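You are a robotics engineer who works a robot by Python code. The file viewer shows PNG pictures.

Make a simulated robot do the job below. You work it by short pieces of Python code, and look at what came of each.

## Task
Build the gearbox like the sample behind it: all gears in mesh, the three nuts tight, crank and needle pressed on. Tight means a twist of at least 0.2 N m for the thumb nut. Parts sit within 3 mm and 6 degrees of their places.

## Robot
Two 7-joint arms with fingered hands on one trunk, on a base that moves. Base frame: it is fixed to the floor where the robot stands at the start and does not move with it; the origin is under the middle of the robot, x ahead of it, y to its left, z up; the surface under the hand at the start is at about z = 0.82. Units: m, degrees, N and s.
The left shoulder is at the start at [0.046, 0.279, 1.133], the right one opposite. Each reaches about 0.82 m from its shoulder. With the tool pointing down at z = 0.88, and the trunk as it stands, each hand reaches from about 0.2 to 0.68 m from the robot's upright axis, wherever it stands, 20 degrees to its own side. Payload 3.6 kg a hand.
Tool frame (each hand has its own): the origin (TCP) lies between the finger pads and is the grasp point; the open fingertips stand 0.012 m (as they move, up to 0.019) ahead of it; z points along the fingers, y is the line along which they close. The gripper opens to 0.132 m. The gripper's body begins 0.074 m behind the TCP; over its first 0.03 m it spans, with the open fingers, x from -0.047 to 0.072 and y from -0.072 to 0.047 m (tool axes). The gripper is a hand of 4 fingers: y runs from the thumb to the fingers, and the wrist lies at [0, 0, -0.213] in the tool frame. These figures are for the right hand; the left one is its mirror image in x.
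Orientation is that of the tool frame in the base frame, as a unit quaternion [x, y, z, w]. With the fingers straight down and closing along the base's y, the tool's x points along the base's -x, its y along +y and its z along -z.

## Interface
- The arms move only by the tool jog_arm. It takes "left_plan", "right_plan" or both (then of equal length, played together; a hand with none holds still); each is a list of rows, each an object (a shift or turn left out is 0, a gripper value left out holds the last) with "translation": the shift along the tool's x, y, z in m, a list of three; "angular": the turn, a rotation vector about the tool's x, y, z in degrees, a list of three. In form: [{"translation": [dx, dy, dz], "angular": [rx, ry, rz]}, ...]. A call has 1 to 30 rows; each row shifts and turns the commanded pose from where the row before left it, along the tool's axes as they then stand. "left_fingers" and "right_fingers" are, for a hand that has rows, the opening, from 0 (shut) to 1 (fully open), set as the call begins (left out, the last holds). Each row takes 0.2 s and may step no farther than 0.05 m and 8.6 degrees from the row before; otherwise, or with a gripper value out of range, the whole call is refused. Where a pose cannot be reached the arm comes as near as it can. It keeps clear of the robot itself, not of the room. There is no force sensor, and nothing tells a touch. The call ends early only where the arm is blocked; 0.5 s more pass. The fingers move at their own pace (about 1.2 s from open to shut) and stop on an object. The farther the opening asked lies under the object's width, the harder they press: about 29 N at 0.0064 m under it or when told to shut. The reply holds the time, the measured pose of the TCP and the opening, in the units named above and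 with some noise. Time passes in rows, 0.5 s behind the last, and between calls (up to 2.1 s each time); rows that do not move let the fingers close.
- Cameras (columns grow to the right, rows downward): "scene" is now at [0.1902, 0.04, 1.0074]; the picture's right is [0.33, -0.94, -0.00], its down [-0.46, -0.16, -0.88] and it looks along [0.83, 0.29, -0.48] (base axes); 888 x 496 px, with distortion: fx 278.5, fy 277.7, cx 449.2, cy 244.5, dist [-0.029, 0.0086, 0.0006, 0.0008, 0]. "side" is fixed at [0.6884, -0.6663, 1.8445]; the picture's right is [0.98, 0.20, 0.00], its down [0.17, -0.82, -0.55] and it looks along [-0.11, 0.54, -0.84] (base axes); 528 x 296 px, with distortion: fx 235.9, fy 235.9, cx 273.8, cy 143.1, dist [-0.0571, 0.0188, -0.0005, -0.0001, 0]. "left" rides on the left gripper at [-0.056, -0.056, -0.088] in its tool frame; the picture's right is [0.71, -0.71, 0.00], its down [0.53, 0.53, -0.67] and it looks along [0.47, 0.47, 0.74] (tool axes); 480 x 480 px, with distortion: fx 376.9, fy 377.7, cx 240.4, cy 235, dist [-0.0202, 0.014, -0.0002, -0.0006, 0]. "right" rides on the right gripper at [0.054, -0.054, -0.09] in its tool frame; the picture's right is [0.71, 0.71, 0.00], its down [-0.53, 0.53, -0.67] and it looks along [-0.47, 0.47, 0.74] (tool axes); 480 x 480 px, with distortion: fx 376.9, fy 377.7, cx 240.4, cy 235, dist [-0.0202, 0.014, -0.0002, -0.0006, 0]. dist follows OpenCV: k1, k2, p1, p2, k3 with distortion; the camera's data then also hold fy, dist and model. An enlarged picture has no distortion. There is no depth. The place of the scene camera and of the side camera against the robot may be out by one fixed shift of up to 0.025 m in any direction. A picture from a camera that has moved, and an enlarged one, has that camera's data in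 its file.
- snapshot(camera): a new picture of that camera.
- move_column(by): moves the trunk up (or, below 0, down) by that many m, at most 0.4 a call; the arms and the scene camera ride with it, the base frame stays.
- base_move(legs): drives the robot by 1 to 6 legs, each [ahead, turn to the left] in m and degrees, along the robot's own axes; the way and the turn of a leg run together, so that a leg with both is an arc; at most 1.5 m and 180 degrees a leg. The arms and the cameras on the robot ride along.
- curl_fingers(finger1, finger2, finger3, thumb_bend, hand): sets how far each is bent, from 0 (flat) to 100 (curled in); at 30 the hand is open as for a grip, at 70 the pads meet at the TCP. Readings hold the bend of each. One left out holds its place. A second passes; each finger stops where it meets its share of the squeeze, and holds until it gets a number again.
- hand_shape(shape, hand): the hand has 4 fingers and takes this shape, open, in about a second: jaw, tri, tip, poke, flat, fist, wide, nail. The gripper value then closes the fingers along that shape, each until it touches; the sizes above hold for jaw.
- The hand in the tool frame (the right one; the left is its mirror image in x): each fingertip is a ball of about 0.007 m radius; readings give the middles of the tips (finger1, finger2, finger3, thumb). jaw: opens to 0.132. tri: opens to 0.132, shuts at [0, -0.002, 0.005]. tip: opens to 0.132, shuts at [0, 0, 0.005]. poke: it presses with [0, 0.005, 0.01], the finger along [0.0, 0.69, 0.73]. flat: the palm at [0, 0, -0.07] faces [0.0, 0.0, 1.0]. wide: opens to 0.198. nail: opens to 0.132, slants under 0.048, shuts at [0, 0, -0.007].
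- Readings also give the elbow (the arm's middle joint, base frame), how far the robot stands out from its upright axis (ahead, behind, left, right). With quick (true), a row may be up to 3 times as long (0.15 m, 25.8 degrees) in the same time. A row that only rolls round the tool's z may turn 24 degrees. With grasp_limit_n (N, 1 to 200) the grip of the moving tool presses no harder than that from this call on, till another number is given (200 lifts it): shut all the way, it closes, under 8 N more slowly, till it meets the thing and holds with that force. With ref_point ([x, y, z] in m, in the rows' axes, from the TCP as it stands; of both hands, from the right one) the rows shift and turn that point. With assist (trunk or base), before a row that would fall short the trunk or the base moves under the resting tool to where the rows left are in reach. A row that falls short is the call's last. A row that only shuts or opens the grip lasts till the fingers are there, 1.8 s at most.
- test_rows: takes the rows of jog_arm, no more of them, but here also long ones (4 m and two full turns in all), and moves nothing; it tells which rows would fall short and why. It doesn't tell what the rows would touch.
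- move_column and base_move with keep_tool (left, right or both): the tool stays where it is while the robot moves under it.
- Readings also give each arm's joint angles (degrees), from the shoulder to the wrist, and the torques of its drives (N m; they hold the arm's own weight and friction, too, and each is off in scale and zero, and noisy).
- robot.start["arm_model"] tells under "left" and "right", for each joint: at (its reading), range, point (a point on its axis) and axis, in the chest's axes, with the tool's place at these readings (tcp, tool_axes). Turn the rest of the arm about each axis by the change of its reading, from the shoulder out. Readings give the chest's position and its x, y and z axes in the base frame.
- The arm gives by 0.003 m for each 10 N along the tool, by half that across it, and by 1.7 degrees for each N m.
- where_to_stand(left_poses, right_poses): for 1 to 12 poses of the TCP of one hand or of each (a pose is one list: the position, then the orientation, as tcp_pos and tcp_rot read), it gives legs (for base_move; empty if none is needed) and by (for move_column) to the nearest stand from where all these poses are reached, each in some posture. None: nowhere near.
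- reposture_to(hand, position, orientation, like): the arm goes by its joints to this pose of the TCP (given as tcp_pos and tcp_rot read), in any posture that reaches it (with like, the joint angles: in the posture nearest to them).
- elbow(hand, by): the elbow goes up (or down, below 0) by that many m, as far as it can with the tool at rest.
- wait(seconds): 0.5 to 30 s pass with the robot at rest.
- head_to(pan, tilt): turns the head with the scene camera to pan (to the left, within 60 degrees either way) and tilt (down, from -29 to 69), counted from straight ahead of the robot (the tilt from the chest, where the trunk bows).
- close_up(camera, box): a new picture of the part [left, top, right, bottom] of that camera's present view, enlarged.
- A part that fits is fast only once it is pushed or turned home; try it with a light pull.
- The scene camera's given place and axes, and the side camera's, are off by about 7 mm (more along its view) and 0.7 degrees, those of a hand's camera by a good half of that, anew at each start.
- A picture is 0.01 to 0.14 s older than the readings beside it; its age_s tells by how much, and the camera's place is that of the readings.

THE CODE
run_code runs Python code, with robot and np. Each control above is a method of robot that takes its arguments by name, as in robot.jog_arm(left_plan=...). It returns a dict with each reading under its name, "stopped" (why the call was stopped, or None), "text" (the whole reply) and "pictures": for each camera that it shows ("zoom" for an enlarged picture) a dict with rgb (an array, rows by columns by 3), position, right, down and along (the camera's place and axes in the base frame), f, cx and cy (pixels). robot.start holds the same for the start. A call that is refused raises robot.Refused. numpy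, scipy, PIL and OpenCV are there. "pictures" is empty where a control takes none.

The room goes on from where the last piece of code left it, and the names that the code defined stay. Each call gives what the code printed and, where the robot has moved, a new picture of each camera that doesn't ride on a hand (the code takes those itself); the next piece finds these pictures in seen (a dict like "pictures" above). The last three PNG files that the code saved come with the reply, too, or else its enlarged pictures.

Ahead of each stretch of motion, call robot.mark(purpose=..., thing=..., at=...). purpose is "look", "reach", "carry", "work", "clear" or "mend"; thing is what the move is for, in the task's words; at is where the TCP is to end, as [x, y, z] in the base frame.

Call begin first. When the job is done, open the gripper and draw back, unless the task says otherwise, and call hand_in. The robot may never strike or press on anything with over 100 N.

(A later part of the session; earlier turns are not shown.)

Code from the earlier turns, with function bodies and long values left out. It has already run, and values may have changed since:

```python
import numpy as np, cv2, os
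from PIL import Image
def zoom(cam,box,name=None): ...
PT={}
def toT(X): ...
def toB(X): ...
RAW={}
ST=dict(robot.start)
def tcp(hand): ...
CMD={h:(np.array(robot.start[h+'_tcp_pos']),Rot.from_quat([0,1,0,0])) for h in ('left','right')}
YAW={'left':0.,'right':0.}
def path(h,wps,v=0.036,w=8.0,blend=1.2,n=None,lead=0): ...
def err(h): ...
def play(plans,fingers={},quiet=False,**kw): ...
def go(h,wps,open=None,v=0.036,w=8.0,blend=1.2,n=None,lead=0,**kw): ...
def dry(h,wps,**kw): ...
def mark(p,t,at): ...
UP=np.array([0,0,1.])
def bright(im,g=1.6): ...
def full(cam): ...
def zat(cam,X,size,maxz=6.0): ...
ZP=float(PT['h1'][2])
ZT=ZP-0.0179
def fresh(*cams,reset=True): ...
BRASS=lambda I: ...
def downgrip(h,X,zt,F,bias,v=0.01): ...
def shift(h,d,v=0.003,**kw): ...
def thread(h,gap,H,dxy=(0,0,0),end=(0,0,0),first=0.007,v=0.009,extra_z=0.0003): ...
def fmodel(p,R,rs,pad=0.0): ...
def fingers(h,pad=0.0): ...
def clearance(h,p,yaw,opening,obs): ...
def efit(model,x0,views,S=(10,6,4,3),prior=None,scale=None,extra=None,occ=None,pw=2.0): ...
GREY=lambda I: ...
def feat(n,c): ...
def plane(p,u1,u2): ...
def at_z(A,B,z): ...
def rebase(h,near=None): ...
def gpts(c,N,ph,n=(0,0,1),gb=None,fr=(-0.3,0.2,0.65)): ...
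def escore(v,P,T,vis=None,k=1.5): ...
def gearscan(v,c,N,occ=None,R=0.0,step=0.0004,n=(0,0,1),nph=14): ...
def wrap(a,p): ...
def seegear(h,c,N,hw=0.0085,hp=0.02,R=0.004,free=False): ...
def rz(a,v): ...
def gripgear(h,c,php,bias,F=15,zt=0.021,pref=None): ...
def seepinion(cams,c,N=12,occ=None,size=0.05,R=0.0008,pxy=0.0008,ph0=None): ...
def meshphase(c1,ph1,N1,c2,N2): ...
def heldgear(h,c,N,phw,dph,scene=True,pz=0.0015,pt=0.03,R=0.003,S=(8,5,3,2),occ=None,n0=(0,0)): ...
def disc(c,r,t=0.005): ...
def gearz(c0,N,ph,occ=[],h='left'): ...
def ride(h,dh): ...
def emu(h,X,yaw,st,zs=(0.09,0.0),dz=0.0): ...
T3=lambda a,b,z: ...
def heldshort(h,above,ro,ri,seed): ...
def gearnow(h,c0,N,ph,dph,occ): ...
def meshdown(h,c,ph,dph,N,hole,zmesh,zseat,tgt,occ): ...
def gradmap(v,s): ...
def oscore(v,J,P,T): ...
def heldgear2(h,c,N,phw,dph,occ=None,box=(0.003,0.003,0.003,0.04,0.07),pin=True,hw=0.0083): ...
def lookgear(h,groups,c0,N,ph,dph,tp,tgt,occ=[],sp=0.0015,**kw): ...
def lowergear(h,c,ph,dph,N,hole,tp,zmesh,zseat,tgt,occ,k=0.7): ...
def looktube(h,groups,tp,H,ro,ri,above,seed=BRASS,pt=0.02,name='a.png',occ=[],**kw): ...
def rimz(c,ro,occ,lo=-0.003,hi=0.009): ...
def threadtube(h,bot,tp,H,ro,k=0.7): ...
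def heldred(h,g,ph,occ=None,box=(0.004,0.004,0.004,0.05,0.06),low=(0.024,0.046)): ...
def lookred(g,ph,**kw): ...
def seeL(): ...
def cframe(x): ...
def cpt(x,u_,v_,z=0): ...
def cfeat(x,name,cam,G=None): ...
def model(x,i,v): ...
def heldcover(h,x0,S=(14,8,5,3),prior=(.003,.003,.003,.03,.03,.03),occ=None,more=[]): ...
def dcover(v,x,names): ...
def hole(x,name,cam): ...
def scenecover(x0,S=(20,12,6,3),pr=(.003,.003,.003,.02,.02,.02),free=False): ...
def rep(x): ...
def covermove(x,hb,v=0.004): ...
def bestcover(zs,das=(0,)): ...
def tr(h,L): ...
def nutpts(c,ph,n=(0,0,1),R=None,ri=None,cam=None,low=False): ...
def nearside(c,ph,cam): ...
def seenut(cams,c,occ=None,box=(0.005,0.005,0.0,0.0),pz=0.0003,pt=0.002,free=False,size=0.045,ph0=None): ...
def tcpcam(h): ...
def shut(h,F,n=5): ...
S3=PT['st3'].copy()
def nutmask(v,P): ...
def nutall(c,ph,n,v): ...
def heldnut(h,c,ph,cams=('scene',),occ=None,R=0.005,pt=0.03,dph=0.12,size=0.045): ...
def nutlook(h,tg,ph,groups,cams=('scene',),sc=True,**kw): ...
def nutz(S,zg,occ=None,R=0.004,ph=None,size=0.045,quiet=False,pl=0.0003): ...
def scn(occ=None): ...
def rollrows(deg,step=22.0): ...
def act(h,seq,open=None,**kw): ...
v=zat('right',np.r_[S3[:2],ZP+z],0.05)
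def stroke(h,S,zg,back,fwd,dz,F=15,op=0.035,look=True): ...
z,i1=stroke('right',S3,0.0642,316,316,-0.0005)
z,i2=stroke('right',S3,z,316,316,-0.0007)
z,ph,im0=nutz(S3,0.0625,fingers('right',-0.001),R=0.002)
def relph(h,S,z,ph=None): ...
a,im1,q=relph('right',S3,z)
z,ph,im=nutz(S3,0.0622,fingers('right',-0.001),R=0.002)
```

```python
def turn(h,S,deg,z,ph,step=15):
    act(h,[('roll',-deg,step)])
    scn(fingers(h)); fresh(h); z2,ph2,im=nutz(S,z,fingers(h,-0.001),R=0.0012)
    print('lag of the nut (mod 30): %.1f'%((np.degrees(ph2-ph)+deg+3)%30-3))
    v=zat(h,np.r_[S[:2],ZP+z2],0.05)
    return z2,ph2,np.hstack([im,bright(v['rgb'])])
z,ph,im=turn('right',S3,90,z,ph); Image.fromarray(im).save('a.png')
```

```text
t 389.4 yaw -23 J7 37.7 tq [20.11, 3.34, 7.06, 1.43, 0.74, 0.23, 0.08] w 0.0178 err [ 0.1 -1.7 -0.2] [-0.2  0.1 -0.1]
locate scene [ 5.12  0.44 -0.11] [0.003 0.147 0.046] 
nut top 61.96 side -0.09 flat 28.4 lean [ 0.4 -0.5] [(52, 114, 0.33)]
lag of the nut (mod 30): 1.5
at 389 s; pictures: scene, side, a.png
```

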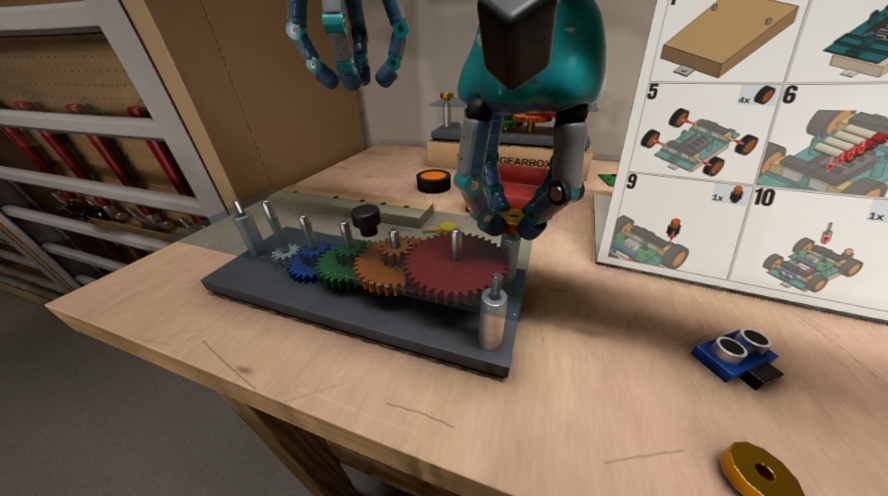

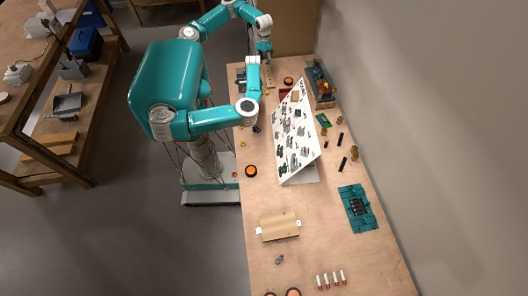

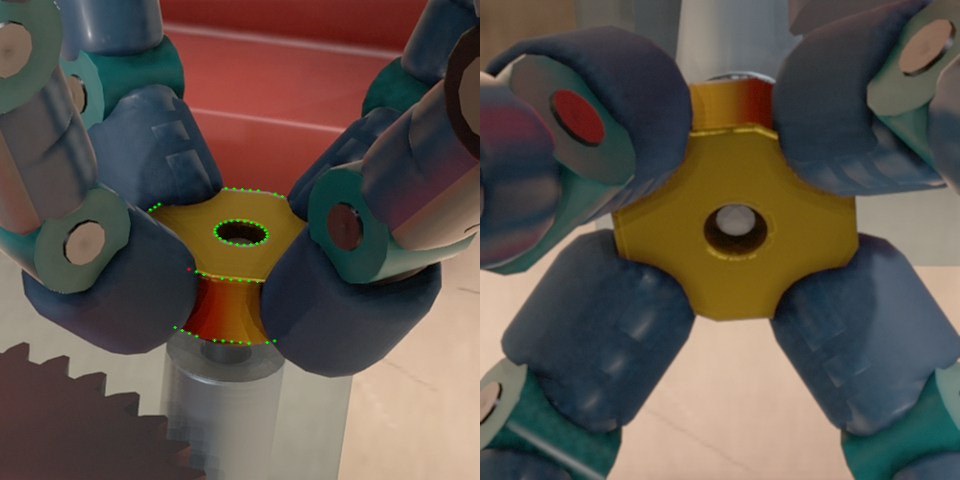

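```python
z,ph,im=turn('right',S3,30,z,ph,10); Image.fromarray(im).save('a.png')
```

```text
t 390.7 yaw -53 J7 67.4 tq [19.89, 3.69, 6.84, 1.03, 0.12, 0.48, 0.08] w 0.0175 err [-0.2 -1.5 -0.1] [-0.2  0.4 -0.3]
locate scene [ 5.09  0.4  -0.21] [0.015 0.137 0.056] 
nut top 61.97 side -0.08 flat 26.7 lean [ 0. -0.] [(28, 109, 0.25)]
lag of the nut (mod 30): -1.7
at 391 s; pictures: scene, side, a.png
```

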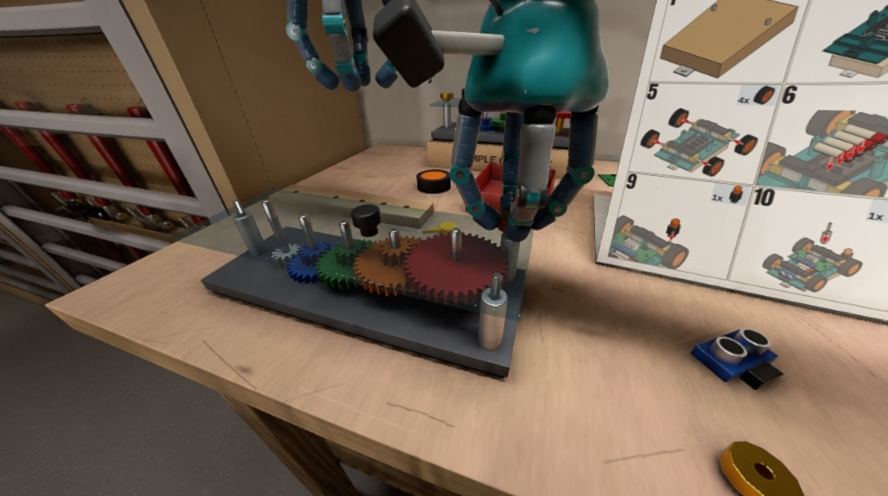

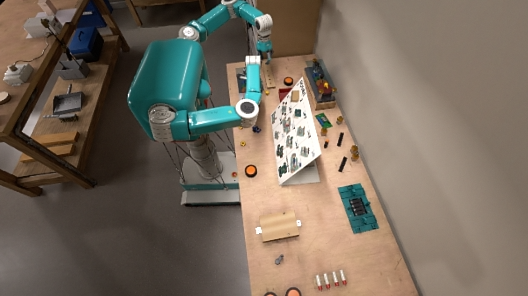

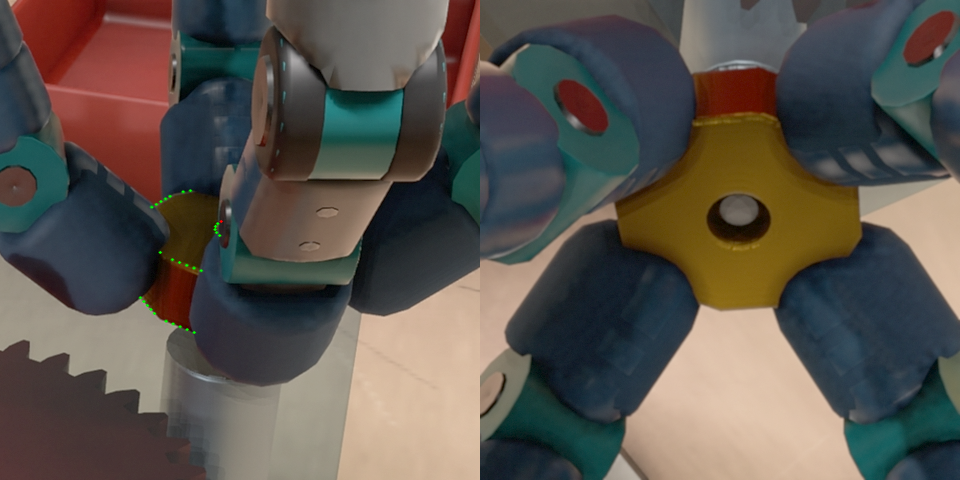

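```python
def handnut(h):
    fresh(h); z=zoom(h,[190,155,290,255]); return bright(z['rgb'],1.6)
i0=handnut('right')
act('right',[('roll',-15,8)])
i1=handnut('right')
Image.fromarray(np.hstack([i0,i1])).save('a.png')
```

```text
t 391.8 yaw -68 J7 82.5 tq [18.91, 4.46, 6.97, 1.51, 0.45, 0.09, 0.11] w 0.0172 err [-0.5 -1.8  0. ] [-0.1  0.3 -0.3]
at 392 s; pictures: scene, side, a.png
```

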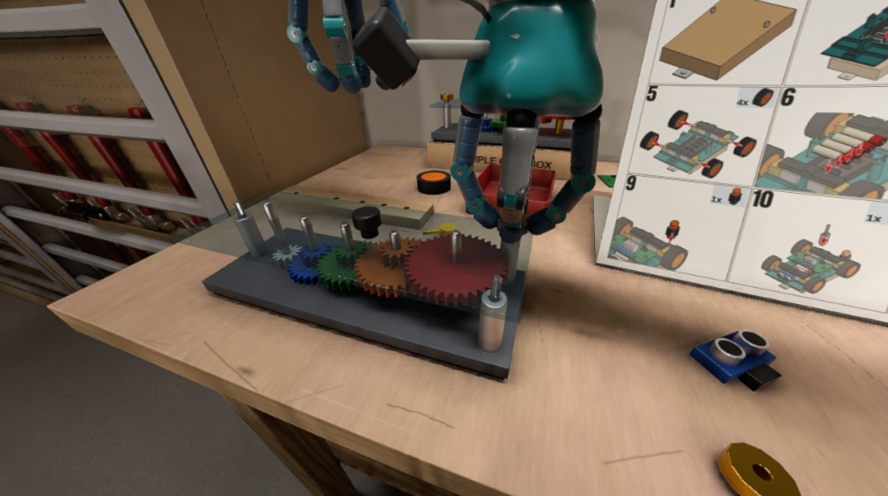

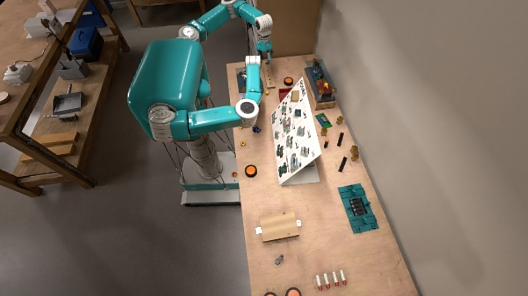

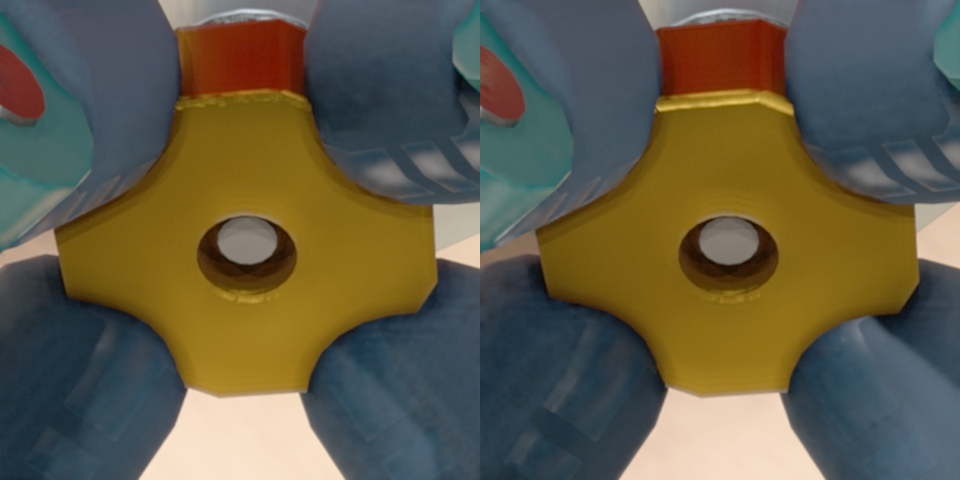

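```python
i0=i1
act('right',[('roll',-45,11)])
i1=handnut('right')
scn(fingers('right')); z,ph,im=nutz(S3,0.0618,fingers('right',-0.001),R=0.0012)
Image.fromarray(np.hstack([i0,i1,im])).save('a.png')
```

```text
t 393.3 yaw -113 J7 126.4 tq [19.66, 3.71, 6.99, 1.67, 0.39, 0.16, 0.08] w 0.0172 err [-1.  -1.3 -0.8] [-0.1  0.4  0.1]
locate scene [ 4.89  0.14 -0.43] [0.047 0.058 0.052] 
nut top 61.72 side -0.18 flat 29.4 lean [ 0.3 -0.4] [(48, 114, 0.27)]
at 393 s; pictures: scene, side, a.png
```

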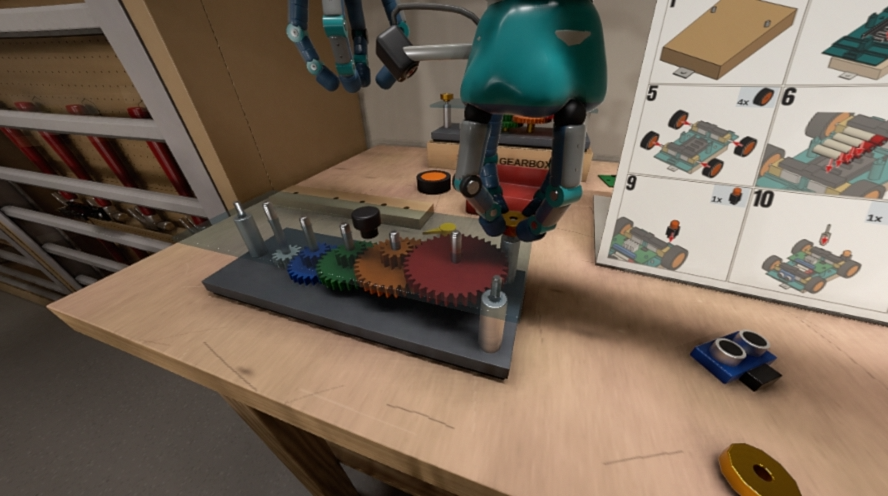

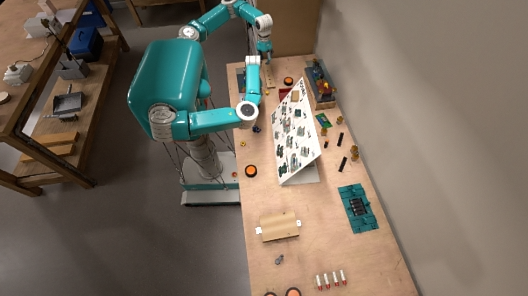

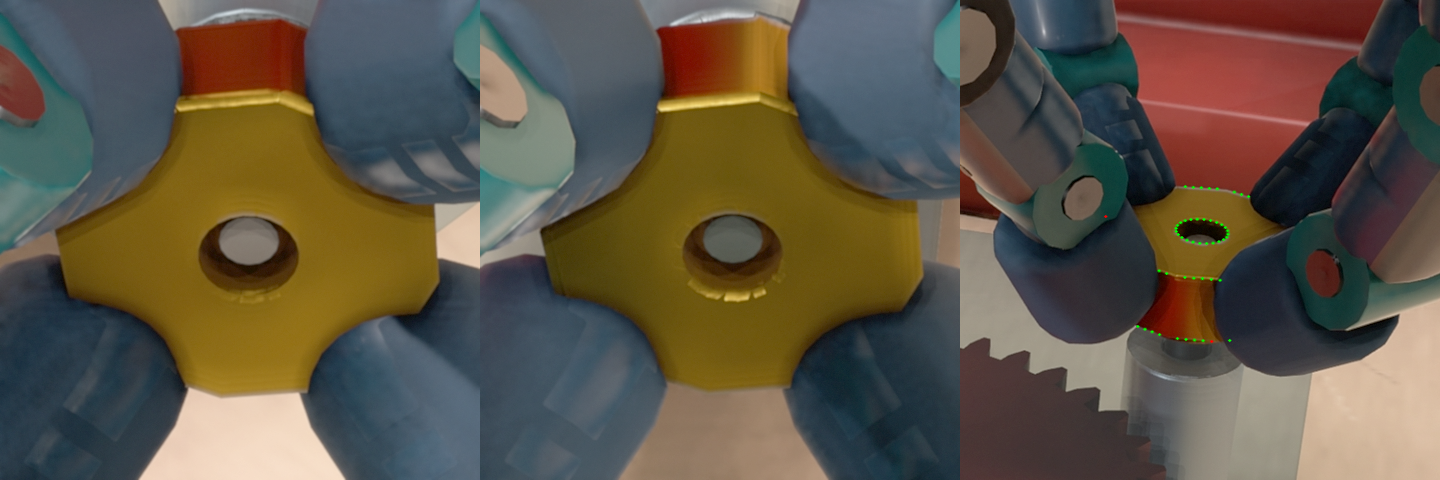

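```python
i0=i1
act('right',[('roll',-37,11)])
i1=handnut('right')
Image.fromarray(np.hstack([i0,i1])).save('a.png')
```

```text
t 394.9 yaw -150 J7 162.6 tq [17.22, 5.65, 4.87, 1.51, 0.19, -0.23, 0.23] w 0.0175 err [-0.6 -0.9 -1.3] [-0.2  0.4  0.2]
at 395 s; pictures: scene, side, a.png
```

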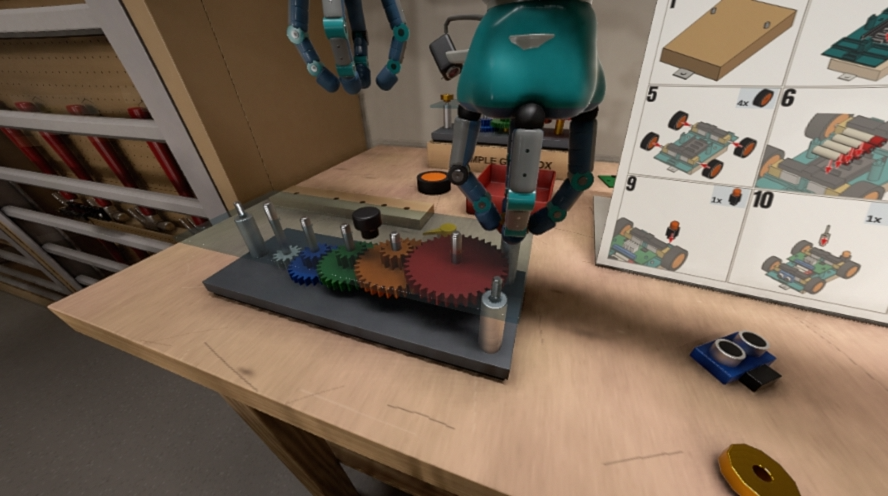

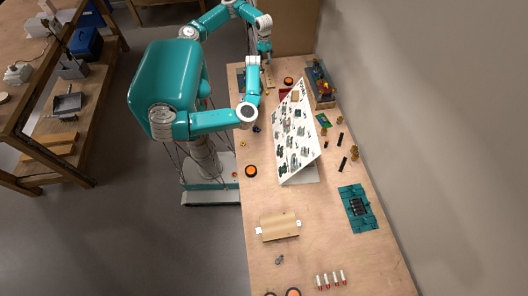

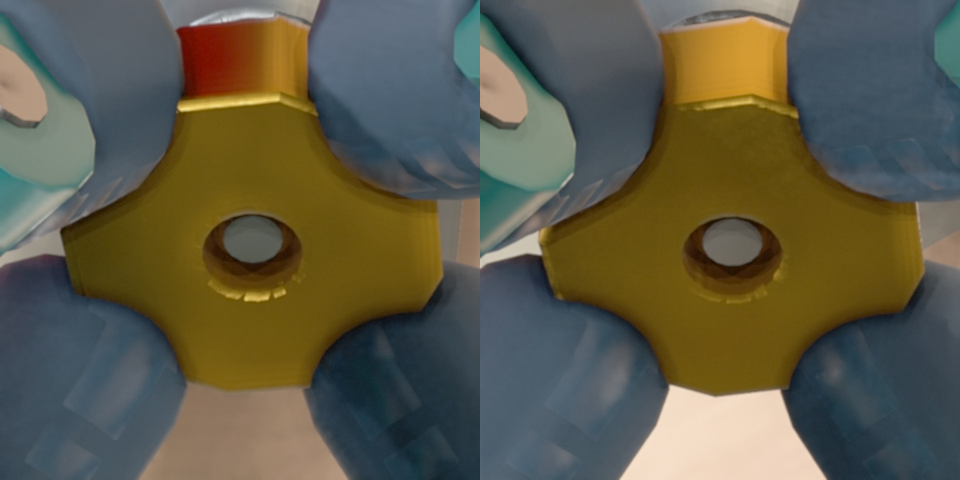

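```python
act('right',[('hold',3),('roll',115-YAW['right'],23.5)],open=0.035)
scn(fingers('right')); z,ph,im0=nutz(S3,0.0616,fingers('right',-0.001),R=0.0012)
act('right',[('z',-0.0006,2),('hold',4)],open=0,grasp_limit_n=25)
i0=handnut('right')
act('right',[('roll',-24,6)])
i1=handnut('right')
Image.fromarray(np.hstack([im0,i0,i1])).save('a.png')
```

```text
t 399.3 yaw 115 J7 -100.4 tq [17.51, 6.43, 5.38, 0.85, 0.14, -0.06, 0.06] w 0.033 err [-0.  -0.3  0.1] [0.1 0.2 0.1]
locate scene [ 5.13 -0.1  -0.65] [0.089 0.082 0.106] 
nut top 61.94 side -0.19 flat 26.3 lean [0.3 0.3] [(20, 109, 0.71)]
t 401.1 yaw 115 J7 -100.3 tq [19.13, 4.77, 6.2, 1.4, 0.63, -0.02, 0.16] w 0.0202 err [-0.8 -0.8 -0.2] [0.1 0.2 0. ]
t 402.4 yaw 91 J7 -77.1 tq [19.02, 4.86, 6.19, 0.67, 0.46, 0.02, 0.35] w 0.0202 err [-0.8 -0.6 -0.2] [-0.1  0.3  0.8]
at 402 s; pictures: scene, side, a.png
```

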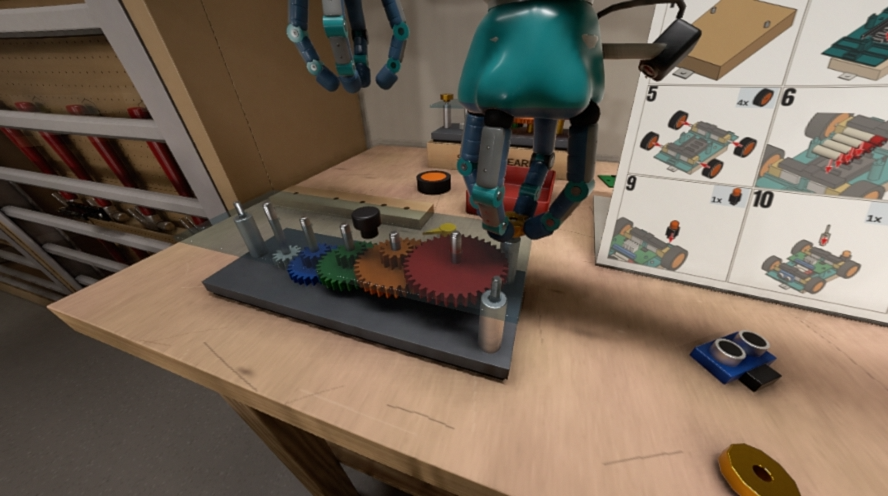

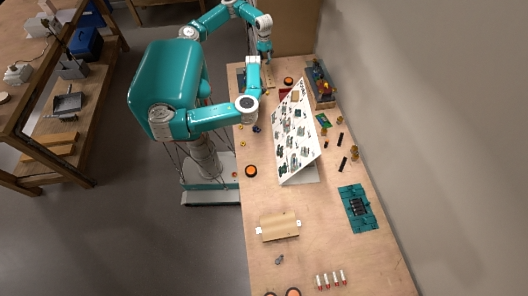

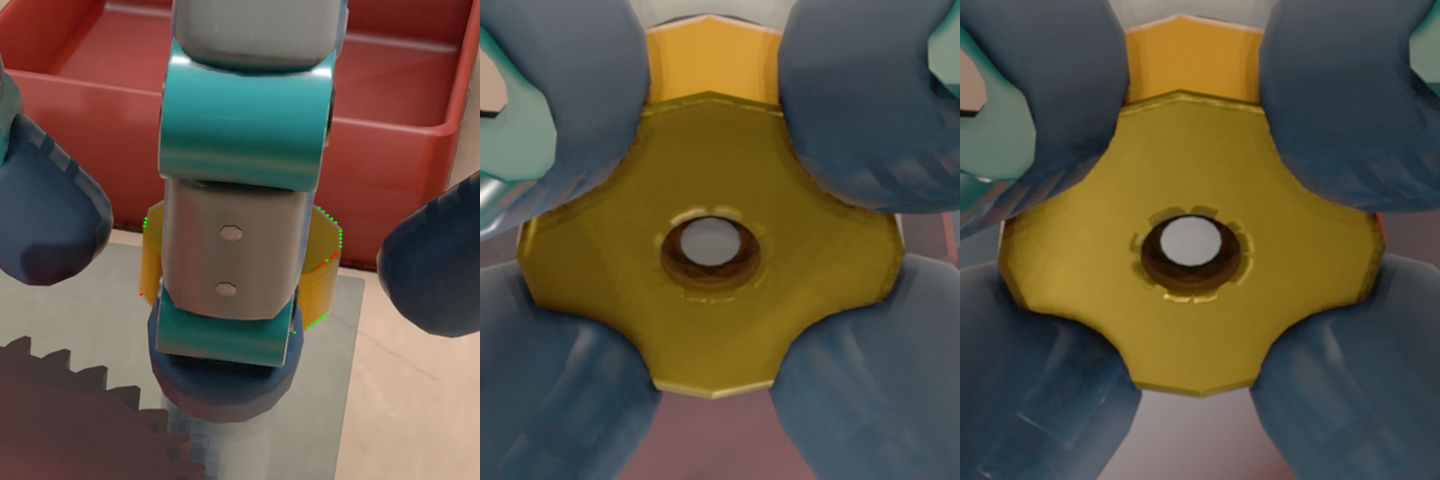

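```python
i0=i1
act('right',[('roll',-15,6)])
i1=handnut('right')
Image.fromarray(np.hstack([i0,i1])).save('a.png')
```

```text
t 403.7 yaw 76 J7 -62.0 tq [19.61, 7.5, 6.7, 0.49, -0.41, 0.1, 0.5] w 0.0202 err [-0.8 -0.5 -0.1] [-0.1  0.2  0.8]
at 404 s; pictures: scene, side, a.png
```

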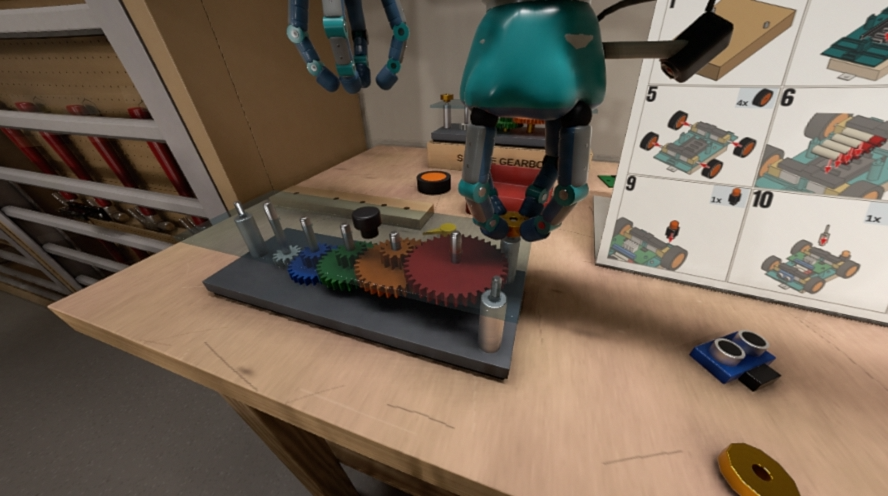

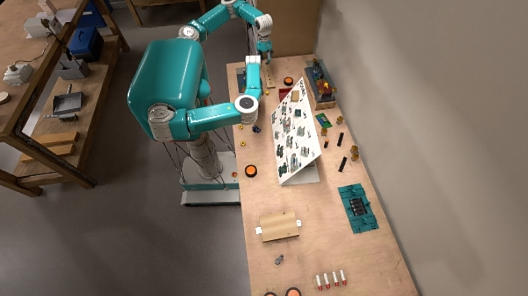

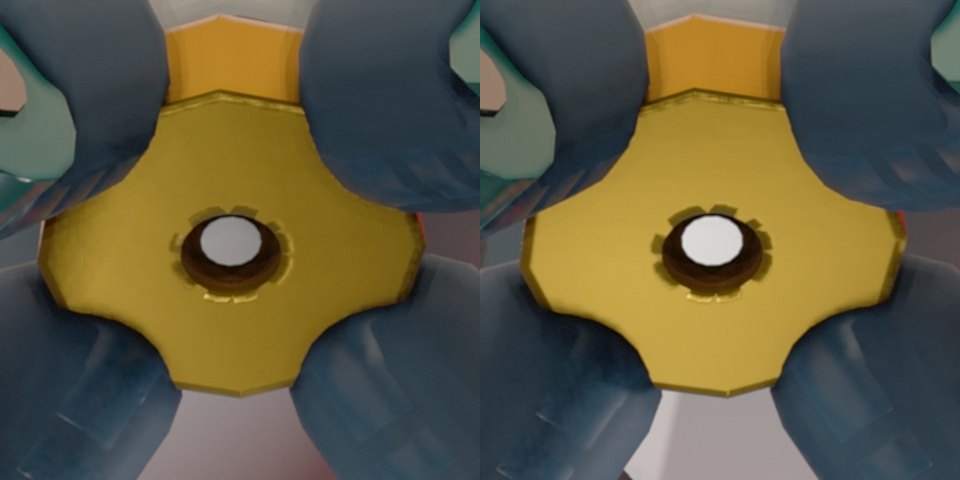

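```python
X=PT['nutB'].copy(); p0=CMD['right'][0].copy()
mark('clear','thumb nut',p0+UP*0.025)
wps=[(p0+UP*0.022,None,None,0.014),(toB([0.43,-0.05,0.935]),70,(0,0),0.032),(toB([0.362,-0.186,0.90]),66.8,None,0.032),(np.r_[X[:2],0.861]+toB([-0.002,0,0]),None,None,0.016)]
print(dry('right',wps))
P=path('right',wps,lead=3)
play({'right':P[:6]},{'right':0.036/0.132},quiet=True) if False else None
mark('reach','thumb nut',np.r_[X[:2],0.8355])
go('right',wps,open=0.041,lead=3)
fresh('right')
t,ph,n,ims=seenut(['right'],X,occ=fingers('right',0.002))
print(toT(t-tcp('right')[0])*1000,toT(t-tcpcam('right'))*1000)
scn(fingers('right')); z3,ph3,im=nutz(S3,0.0616,None,R=0.0012)
Image.fromarray(np.hstack([RAW['right']['rgb']]+ims+[im])).save('a.png')
```

```text
every row is in reach
right t 408.6 T [ 0.3587 -0.1924  0.861 ] yaw 66.8 err mm [-0.5 -0.8 -0.5] deg [-0.25  0.38 -0.06] w 0.0413 q [67.4, 51.3, -70.4, 134.2, 77.4, -90.5, -48.1]
nut [(82, 84, 0.26)] T [ 0.3587 -0.193   0.833 ] over plate -4.69 flat az 1.0 lean [-0. -0.] 
[  0.6621   0.0153 -27.4595] [  0.3262  -0.5367 -29.0393]
locate scene [ 5.27 -0.44 -1.17] [0.178 0.024 0.161] 
nut top 61.42 side -0.31 flat 22.6 lean [ 0.4 -0.4] [(102, 109, 0.36)]
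at 409 s; pictures: scene, side, a.png
```

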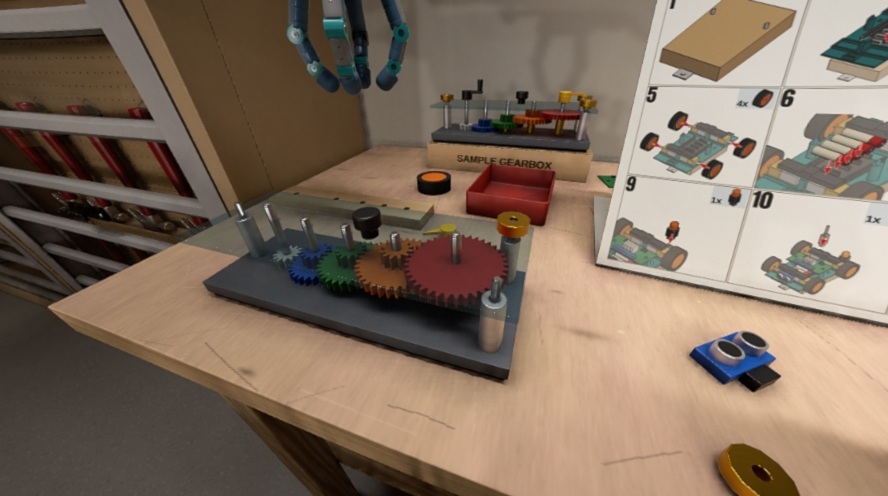

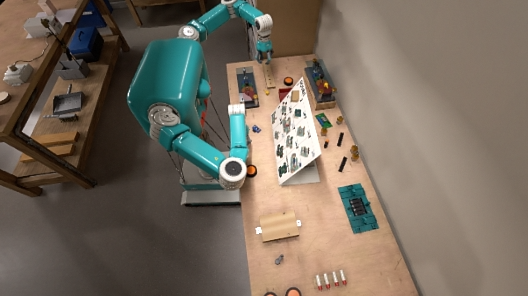

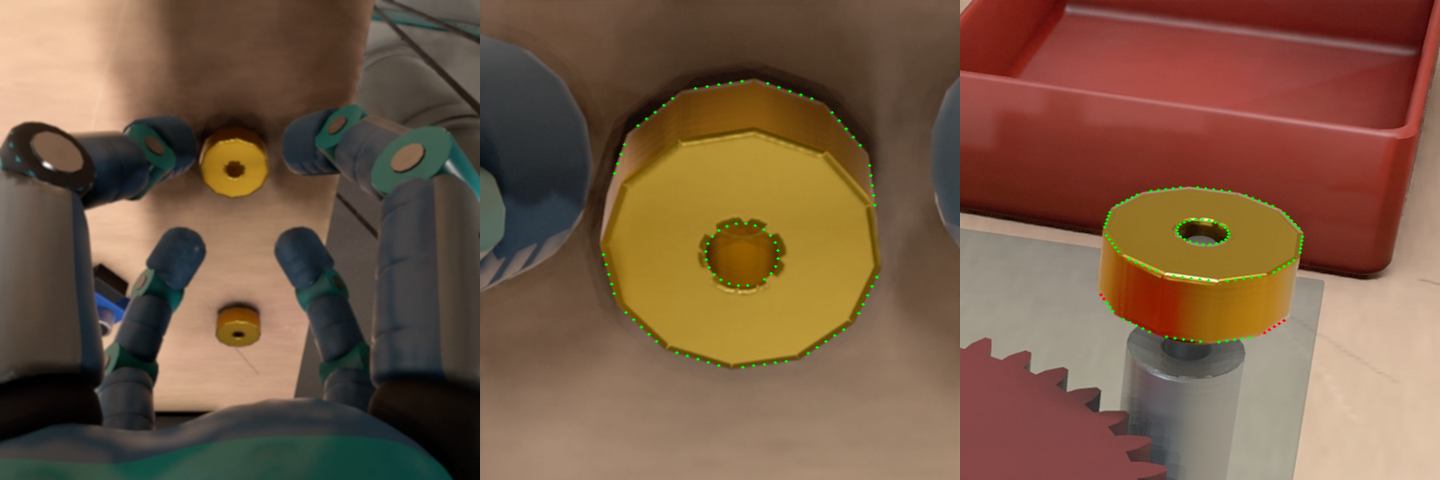

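```python
pT=(tcp('right')[0]+tcpcam('right'))/2; d=np.r_[t[:2],ZT+0.0155]+toB([0.0012,0.0006,0])-pT; p0=CMD['right'][0].copy()
go('right',[(p0+d*[1,1,0.4],61.0,None,0.01),(p0+d,None,None,0.008)],quiet=True)
shut('right',15)
S2=PT['st2'].copy(); mark('carry','thumb nut',S2+UP*0.01)
p0=CMD['right'][0].copy()
wps=[(p0+UP*0.02,None,None,0.012),(toB([0.38,-0.15,0.915]),80,None,0.03),(toB([0.392,0.0,0.932]),140,None,0.03),(S2+UP*0.0205+toB([-0.001,0.001,0]),156.8,(-0.006,0.002),0.016)]
print(dry('right',wps))
go('right',wps)
RG2=[(['SO2','Sst2'],),(['eN'],PT['cNR']*0.85+PT['cNL']*0.15,0.06),(['eR'],)]
fresh('right'); v=full('right'); Image.fromarray(bright(v['rgb'])).save('b.png')
t,ph,n=nutlook('right',S2+UP*0.0185,np.radians(156.8),RG2)
print(toT(t-n*0.013-S2)*1000)
```

```text
t 411.6 w 0.0206 [[0.0154, 0.0003, 0.0048], [-0.0001, 0.0166, 0.0057], [-0.0167, 0.0004, 0.0041], [0.0006, -0.0168, 0.0046]]
every row is in reach
right t 415.7 T [0.3906 0.0588 0.9181] yaw 156.8 err mm [1.4 0.9 0.3] deg [-0.06  0.2  -0.12] w 0.0202 q [90.7, 7.0, -70.9, 95.9, 86.2, -93.0, -127.5]
locate scene [ 5.25 -0.47 -1.06] [0.159 0.015 0.169] [(38, 100, 0.2), (45, 100, 0.22), (26, 28, 0.7), (28, 28, 0.39), (0, 28, None), (19, 30, 1.08), (16, 30, 1.0)]
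locate right [-0.96  2.04 -0.59] [ 0.009 -0.001 -0.002] [(36, 60, 0.27), (2, 100, 0.76), (15, 30, 0.51)]
held nut [(42, 114, 0.9), (58, 114, 0.45)] over plate 75.83 top-tcp [-1.   -0.03 -4.85] flat az 154.2 lean [-0.07 -0.54]
[-0.3187  1.4324  2.9503]
at 416 s; pictures: scene, side, b.png, a.png
```

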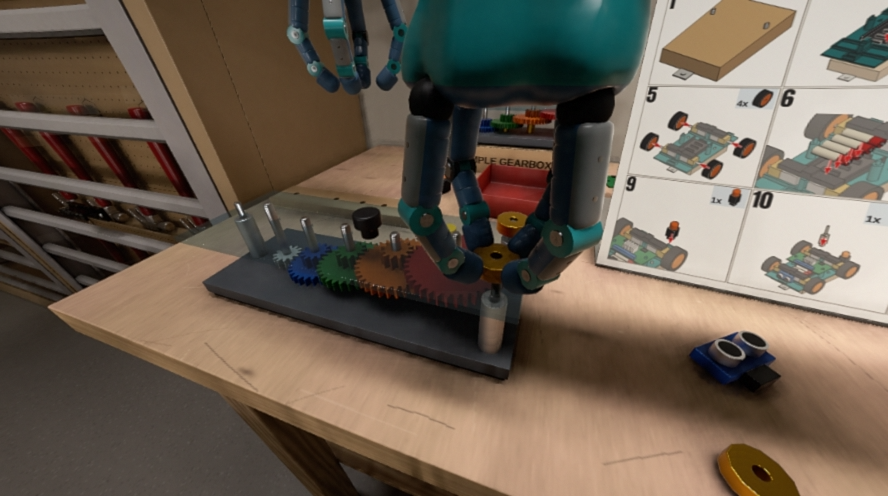

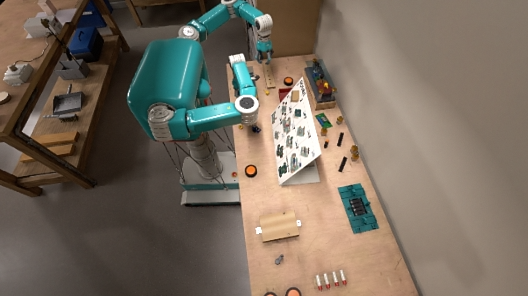

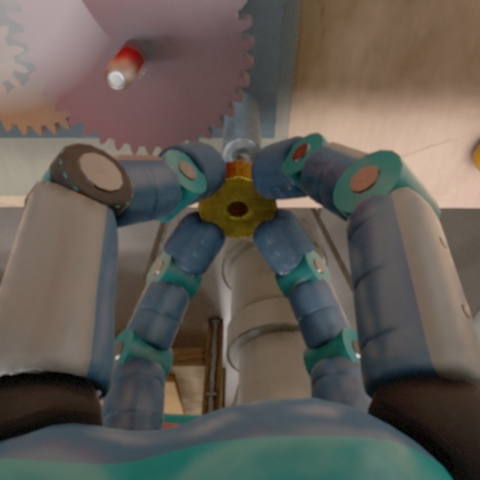

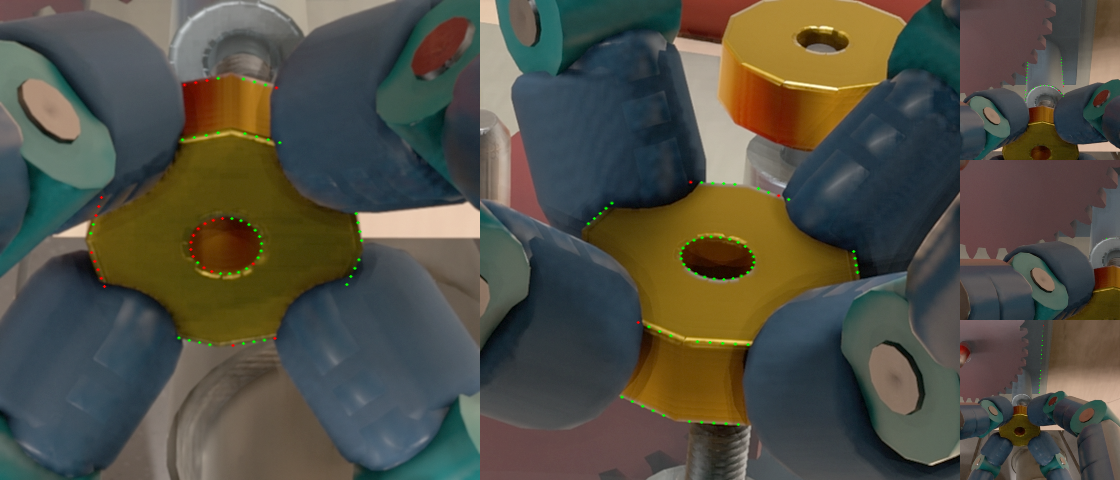

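```python
p0=CMD['right'][0].copy(); d=toB([0.0003,-0.0014,0])
go('right',[(p0+d-UP*0.0008,None,None,0.001),(p0+d-UP*0.0065,None,None,0.0018)],blend=0.6)
print(ST['right_joint torques'])
scn(fingers('right')); z,ph,im=nutz(S2,0.070,fingers('right',-0.001),R=0.004,pl=0.001)
Image.fromarray(np.hstack([im,handnut('right')])).save('a.png')
```

```text
right t 417.4 T [0.3909 0.0574 0.9116] yaw 156.8 err mm [1.4 0.3 0.9] deg [-0.06  0.2  -0.12] w 0.0204 q [90.0, 7.2, -71.5, 96.4, 85.6, -92.6, -127.3]
[16.29, 5.36, 5.52, 0.52, 0.48, -0.13, 0.02]
locate scene [ 5.55 -0.41 -1.08] [0.17  0.085 0.154] 
nut top 69.44 side -0.83 flat 8.6 lean [ 0.3 -0.2] [(52, 114, 0.56)]
at 417 s; pictures: scene, side, a.png
```

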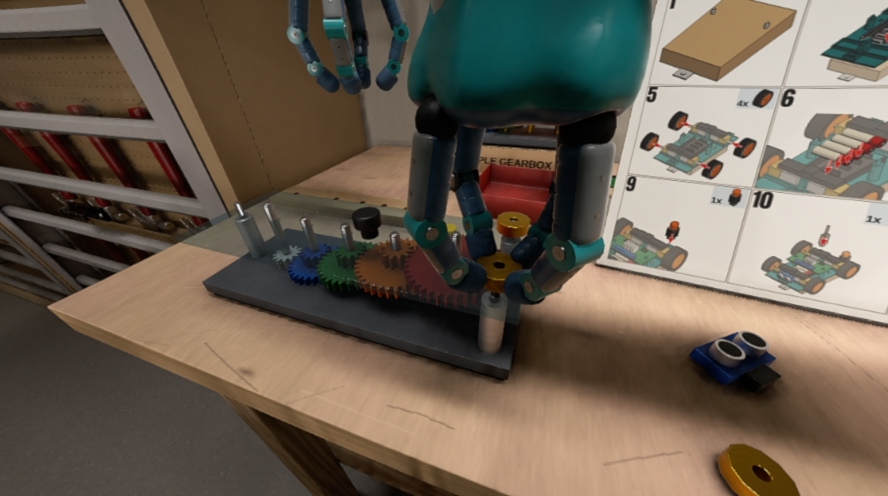

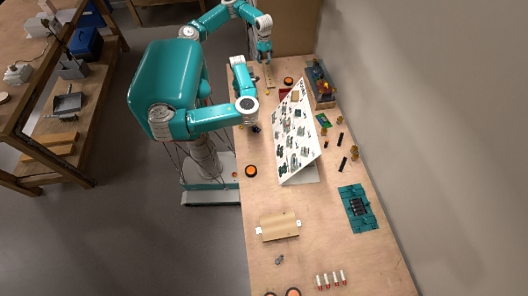

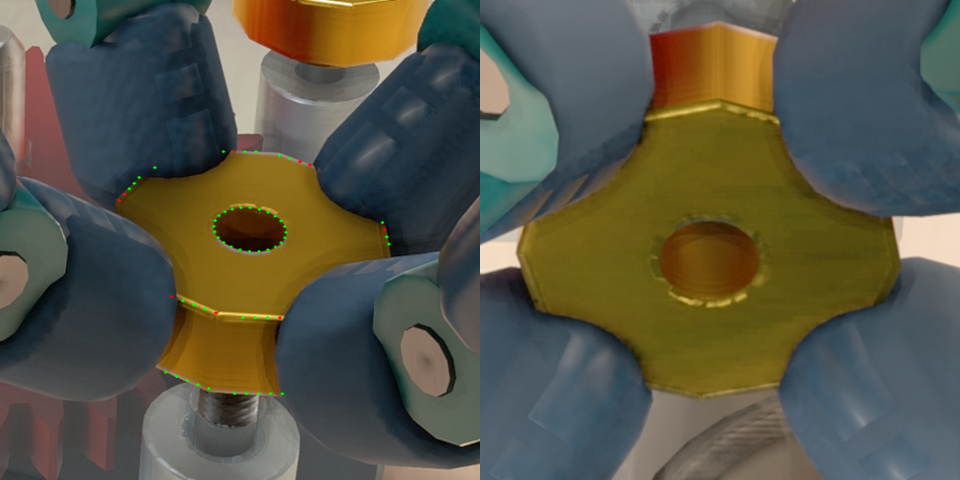

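```python
mark('work','thumb nut',CMD['right'][0]-UP*0.004)
act('right',[('d',toB([0,0.0003,-0.0040]),3),('hold',1),('roll',-289,19)])
scn(fingers('right')); z,ph,im=nutz(S2,0.0655,fingers('right',-0.001),R=0.003,pl=0.001)
Image.fromarray(np.hstack([im,handnut('right')])).save('a.png')
```

```text
t 422.1 yaw -132 J7 160.9 tq [16.65, 5.02, 5.86, 1.72, 0.66, -0.55, 0.09] w 0.0195 err [0.9 1.  0.1] [-0.   0.1 -0.2]
locate scene [ 5.46 -0.61 -1.3 ] [0.205 0.044 0.206] 
nut top 64.88 side -0.52 flat 7.3 lean [ 0.2 -0.1] [(46, 109, 0.18)]
at 422 s; pictures: scene, side, a.png
```

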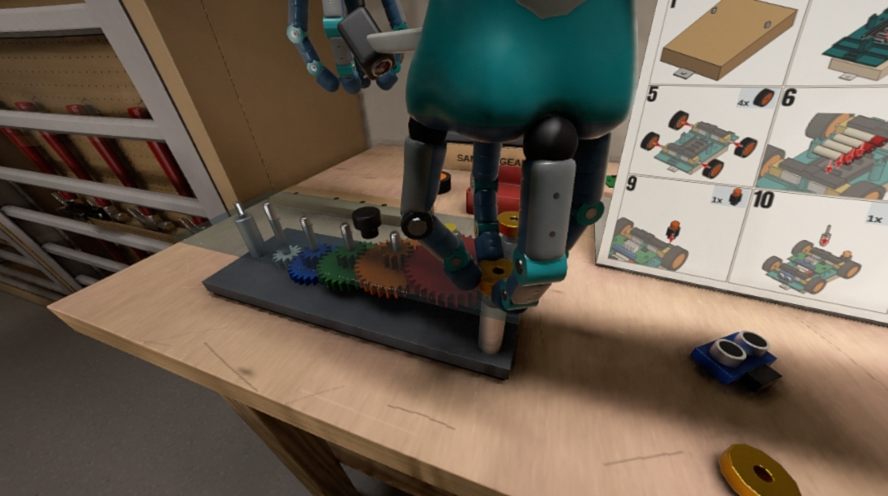

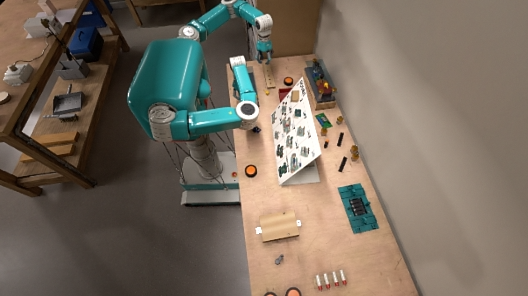

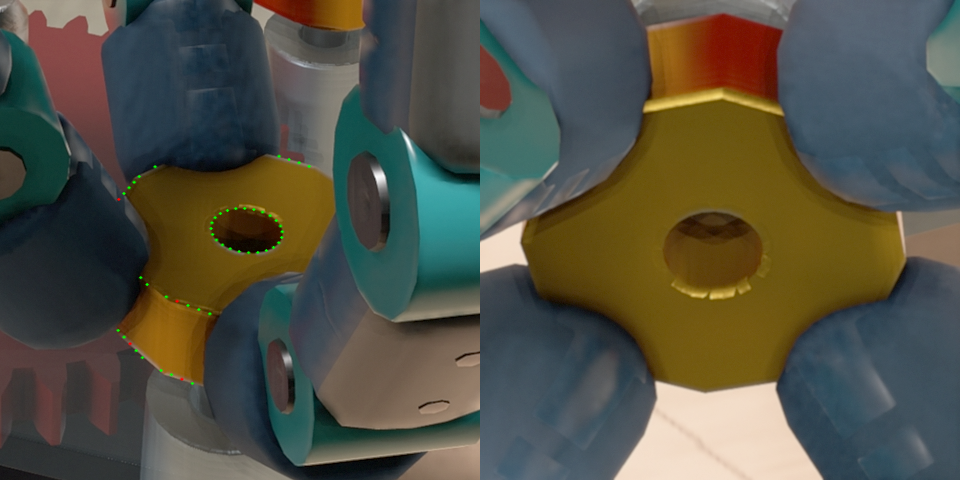

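```python
def stroke(h,S,zg,back,fwd,dz,F=15,op=0.035):
    act(h,[('hold',3),('roll',back,23.5)],open=op)
    scn(fingers(h)); z,ph,im0=nutz(S,zg,fingers(h,-0.001),R=0.0015,pl=0.001)
    assert abs(z-zg)<0.0012,'nut not where expected'
    act(h,[('z',dz,2),('hold',3),('roll',-fwd,21)],open=0,grasp_limit_n=F)
    return z-fwd/360*0.001,im0
I=[]
for dz in (-0.0009,-0.0008,-0.0008):
    z,im=stroke('right',S2,z,322,322,dz); I.append(im)
print(z); Image.fromarray(np.hstack(I)).save('a.png')
```

```text
t 426.9 yaw 190 J7 -160.4 tq [17.0, 6.57, 5.3, 0.43, 0.16, -0.17, 0.05] w 0.0336 err [-0.3 -0.7  1.6] [-0.4  0.1  0.2]
locate scene [ 5.48 -0.4  -0.87] [0.149 0.101 0.147] 
nut top 65.03 side -0.50 flat 15.0 lean [0.4 0. ] [(81, 114, 0.27)]
t 432.2 yaw -132 J7 160.8 tq [16.38, 4.9, 5.39, 1.45, 0.29, -0.35, 0.0] w 0.0183 err [ 0.7 -0.3 -0.6] [-0.3  0.2 -0.2]
t 437.2 yaw 190 J7 -160.6 tq [16.22, 6.66, 5.5, 0.65, 0.19, -0.13, 0.0] w 0.0329 err [-0.1 -1.2  0.1] [-0.3  0.2  0.2]
locate scene [ 5.39 -0.56 -0.95] [0.159 0.081 0.137] 
nut top 64.11 side -0.49 flat 24.1 lean [ 0.3 -0.2] [(74, 114, 0.28)]
t 442.4 yaw -132 J7 160.6 tq [18.11, 3.41, 7.07, 1.22, 0.54, 0.08, 0.09] w 0.019 err [0.3 0.2 1.2] [-0.1  0.3 -0. ]
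t 447.3 yaw 190 J7 -160.6 tq [17.26, 5.69, 5.29, 0.61, 0.12, -0.16, -0.01] w 0.0354 err [ 0.5 -0.7  0.1] [-0.3  0.2  0.2]
locate scene [ 5.25 -0.09 -0.96] [0.121 0.033 0.165] 
nut top 63.31 side -0.49 flat 5.9 lean [0.5 0.1] [(81, 114, 0.33)]
t 452.6 yaw -132 J7 160.7 tq [16.32, 4.99, 5.19, 1.77, 0.78, -0.45, 0.08] w 0.0206 err [ 0.4 -1.1 -0.2] [ 0.   0.4 -0.2]
0.06241190158497431
at 453 s; pictures: scene, side, a.png
```

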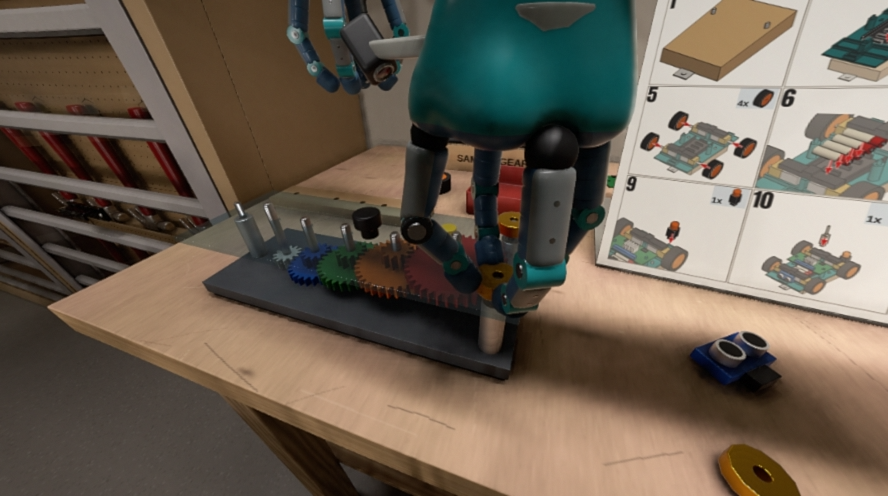

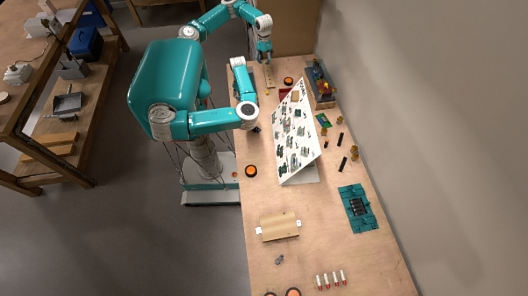

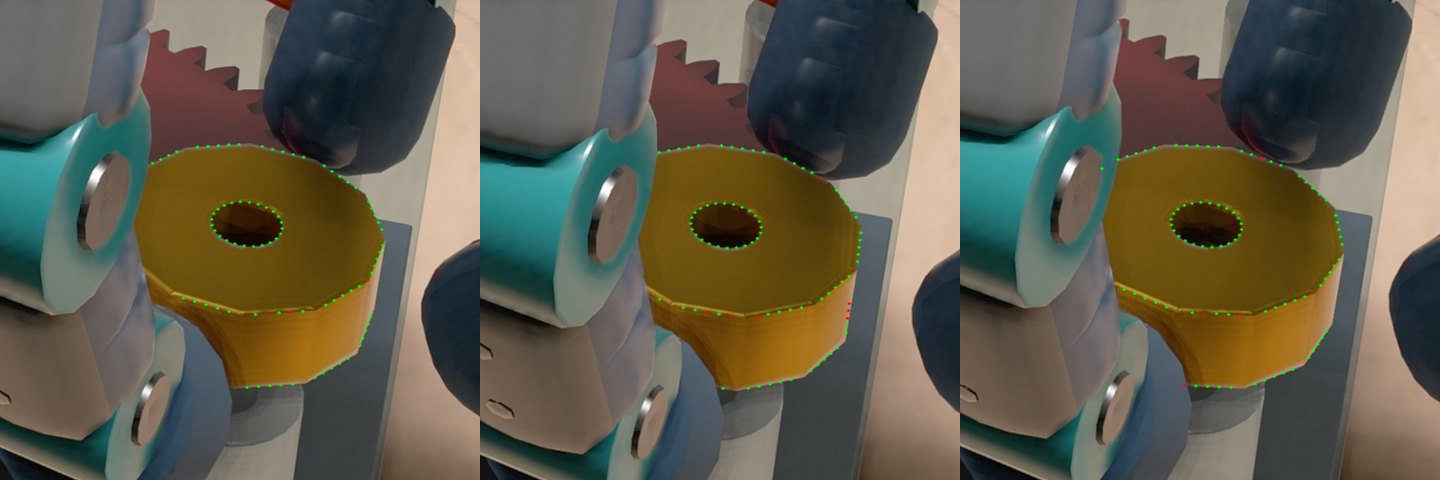

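```python
act('right',[('hold',3),('roll',326,23.5)],open=0.035)
scn(fingers('right')); z,ph,im0=nutz(S2,z,fingers('right',-0.001),R=0.0015,pl=0.001)
act('right',[('z',-0.0008,2),('hold',3),('roll',-245,19)],open=0,grasp_limit_n=25)
i0=handnut('right')
Image.fromarray(np.hstack([im0,i0])).save('a.png')
```

```text
t 457.4 yaw 194 J7 -164.4 tq [17.13, 5.73, 4.96, 0.31, 0.22, -0.19, 0.02] w 0.0348 err [-1.1 -0.8  2.7] [-0.   0.2  0.3]
locate scene [ 5.26 -0.26 -0.84] [0.122 0.053 0.142] 
nut top 62.43 side -0.41 flat 6.7 lean [-0.1 -0.1] [(60, 114, 0.39)]
t 462.2 yaw -51 J7 79.9 tq [16.15, 4.24, 5.53, 1.58, 1.08, 0.08, 0.11] w 0.0213 err [ 1.  -1.3 -1. ] [-0.1  0.1  0.2]
at 462 s; pictures: scene, side, a.png
```

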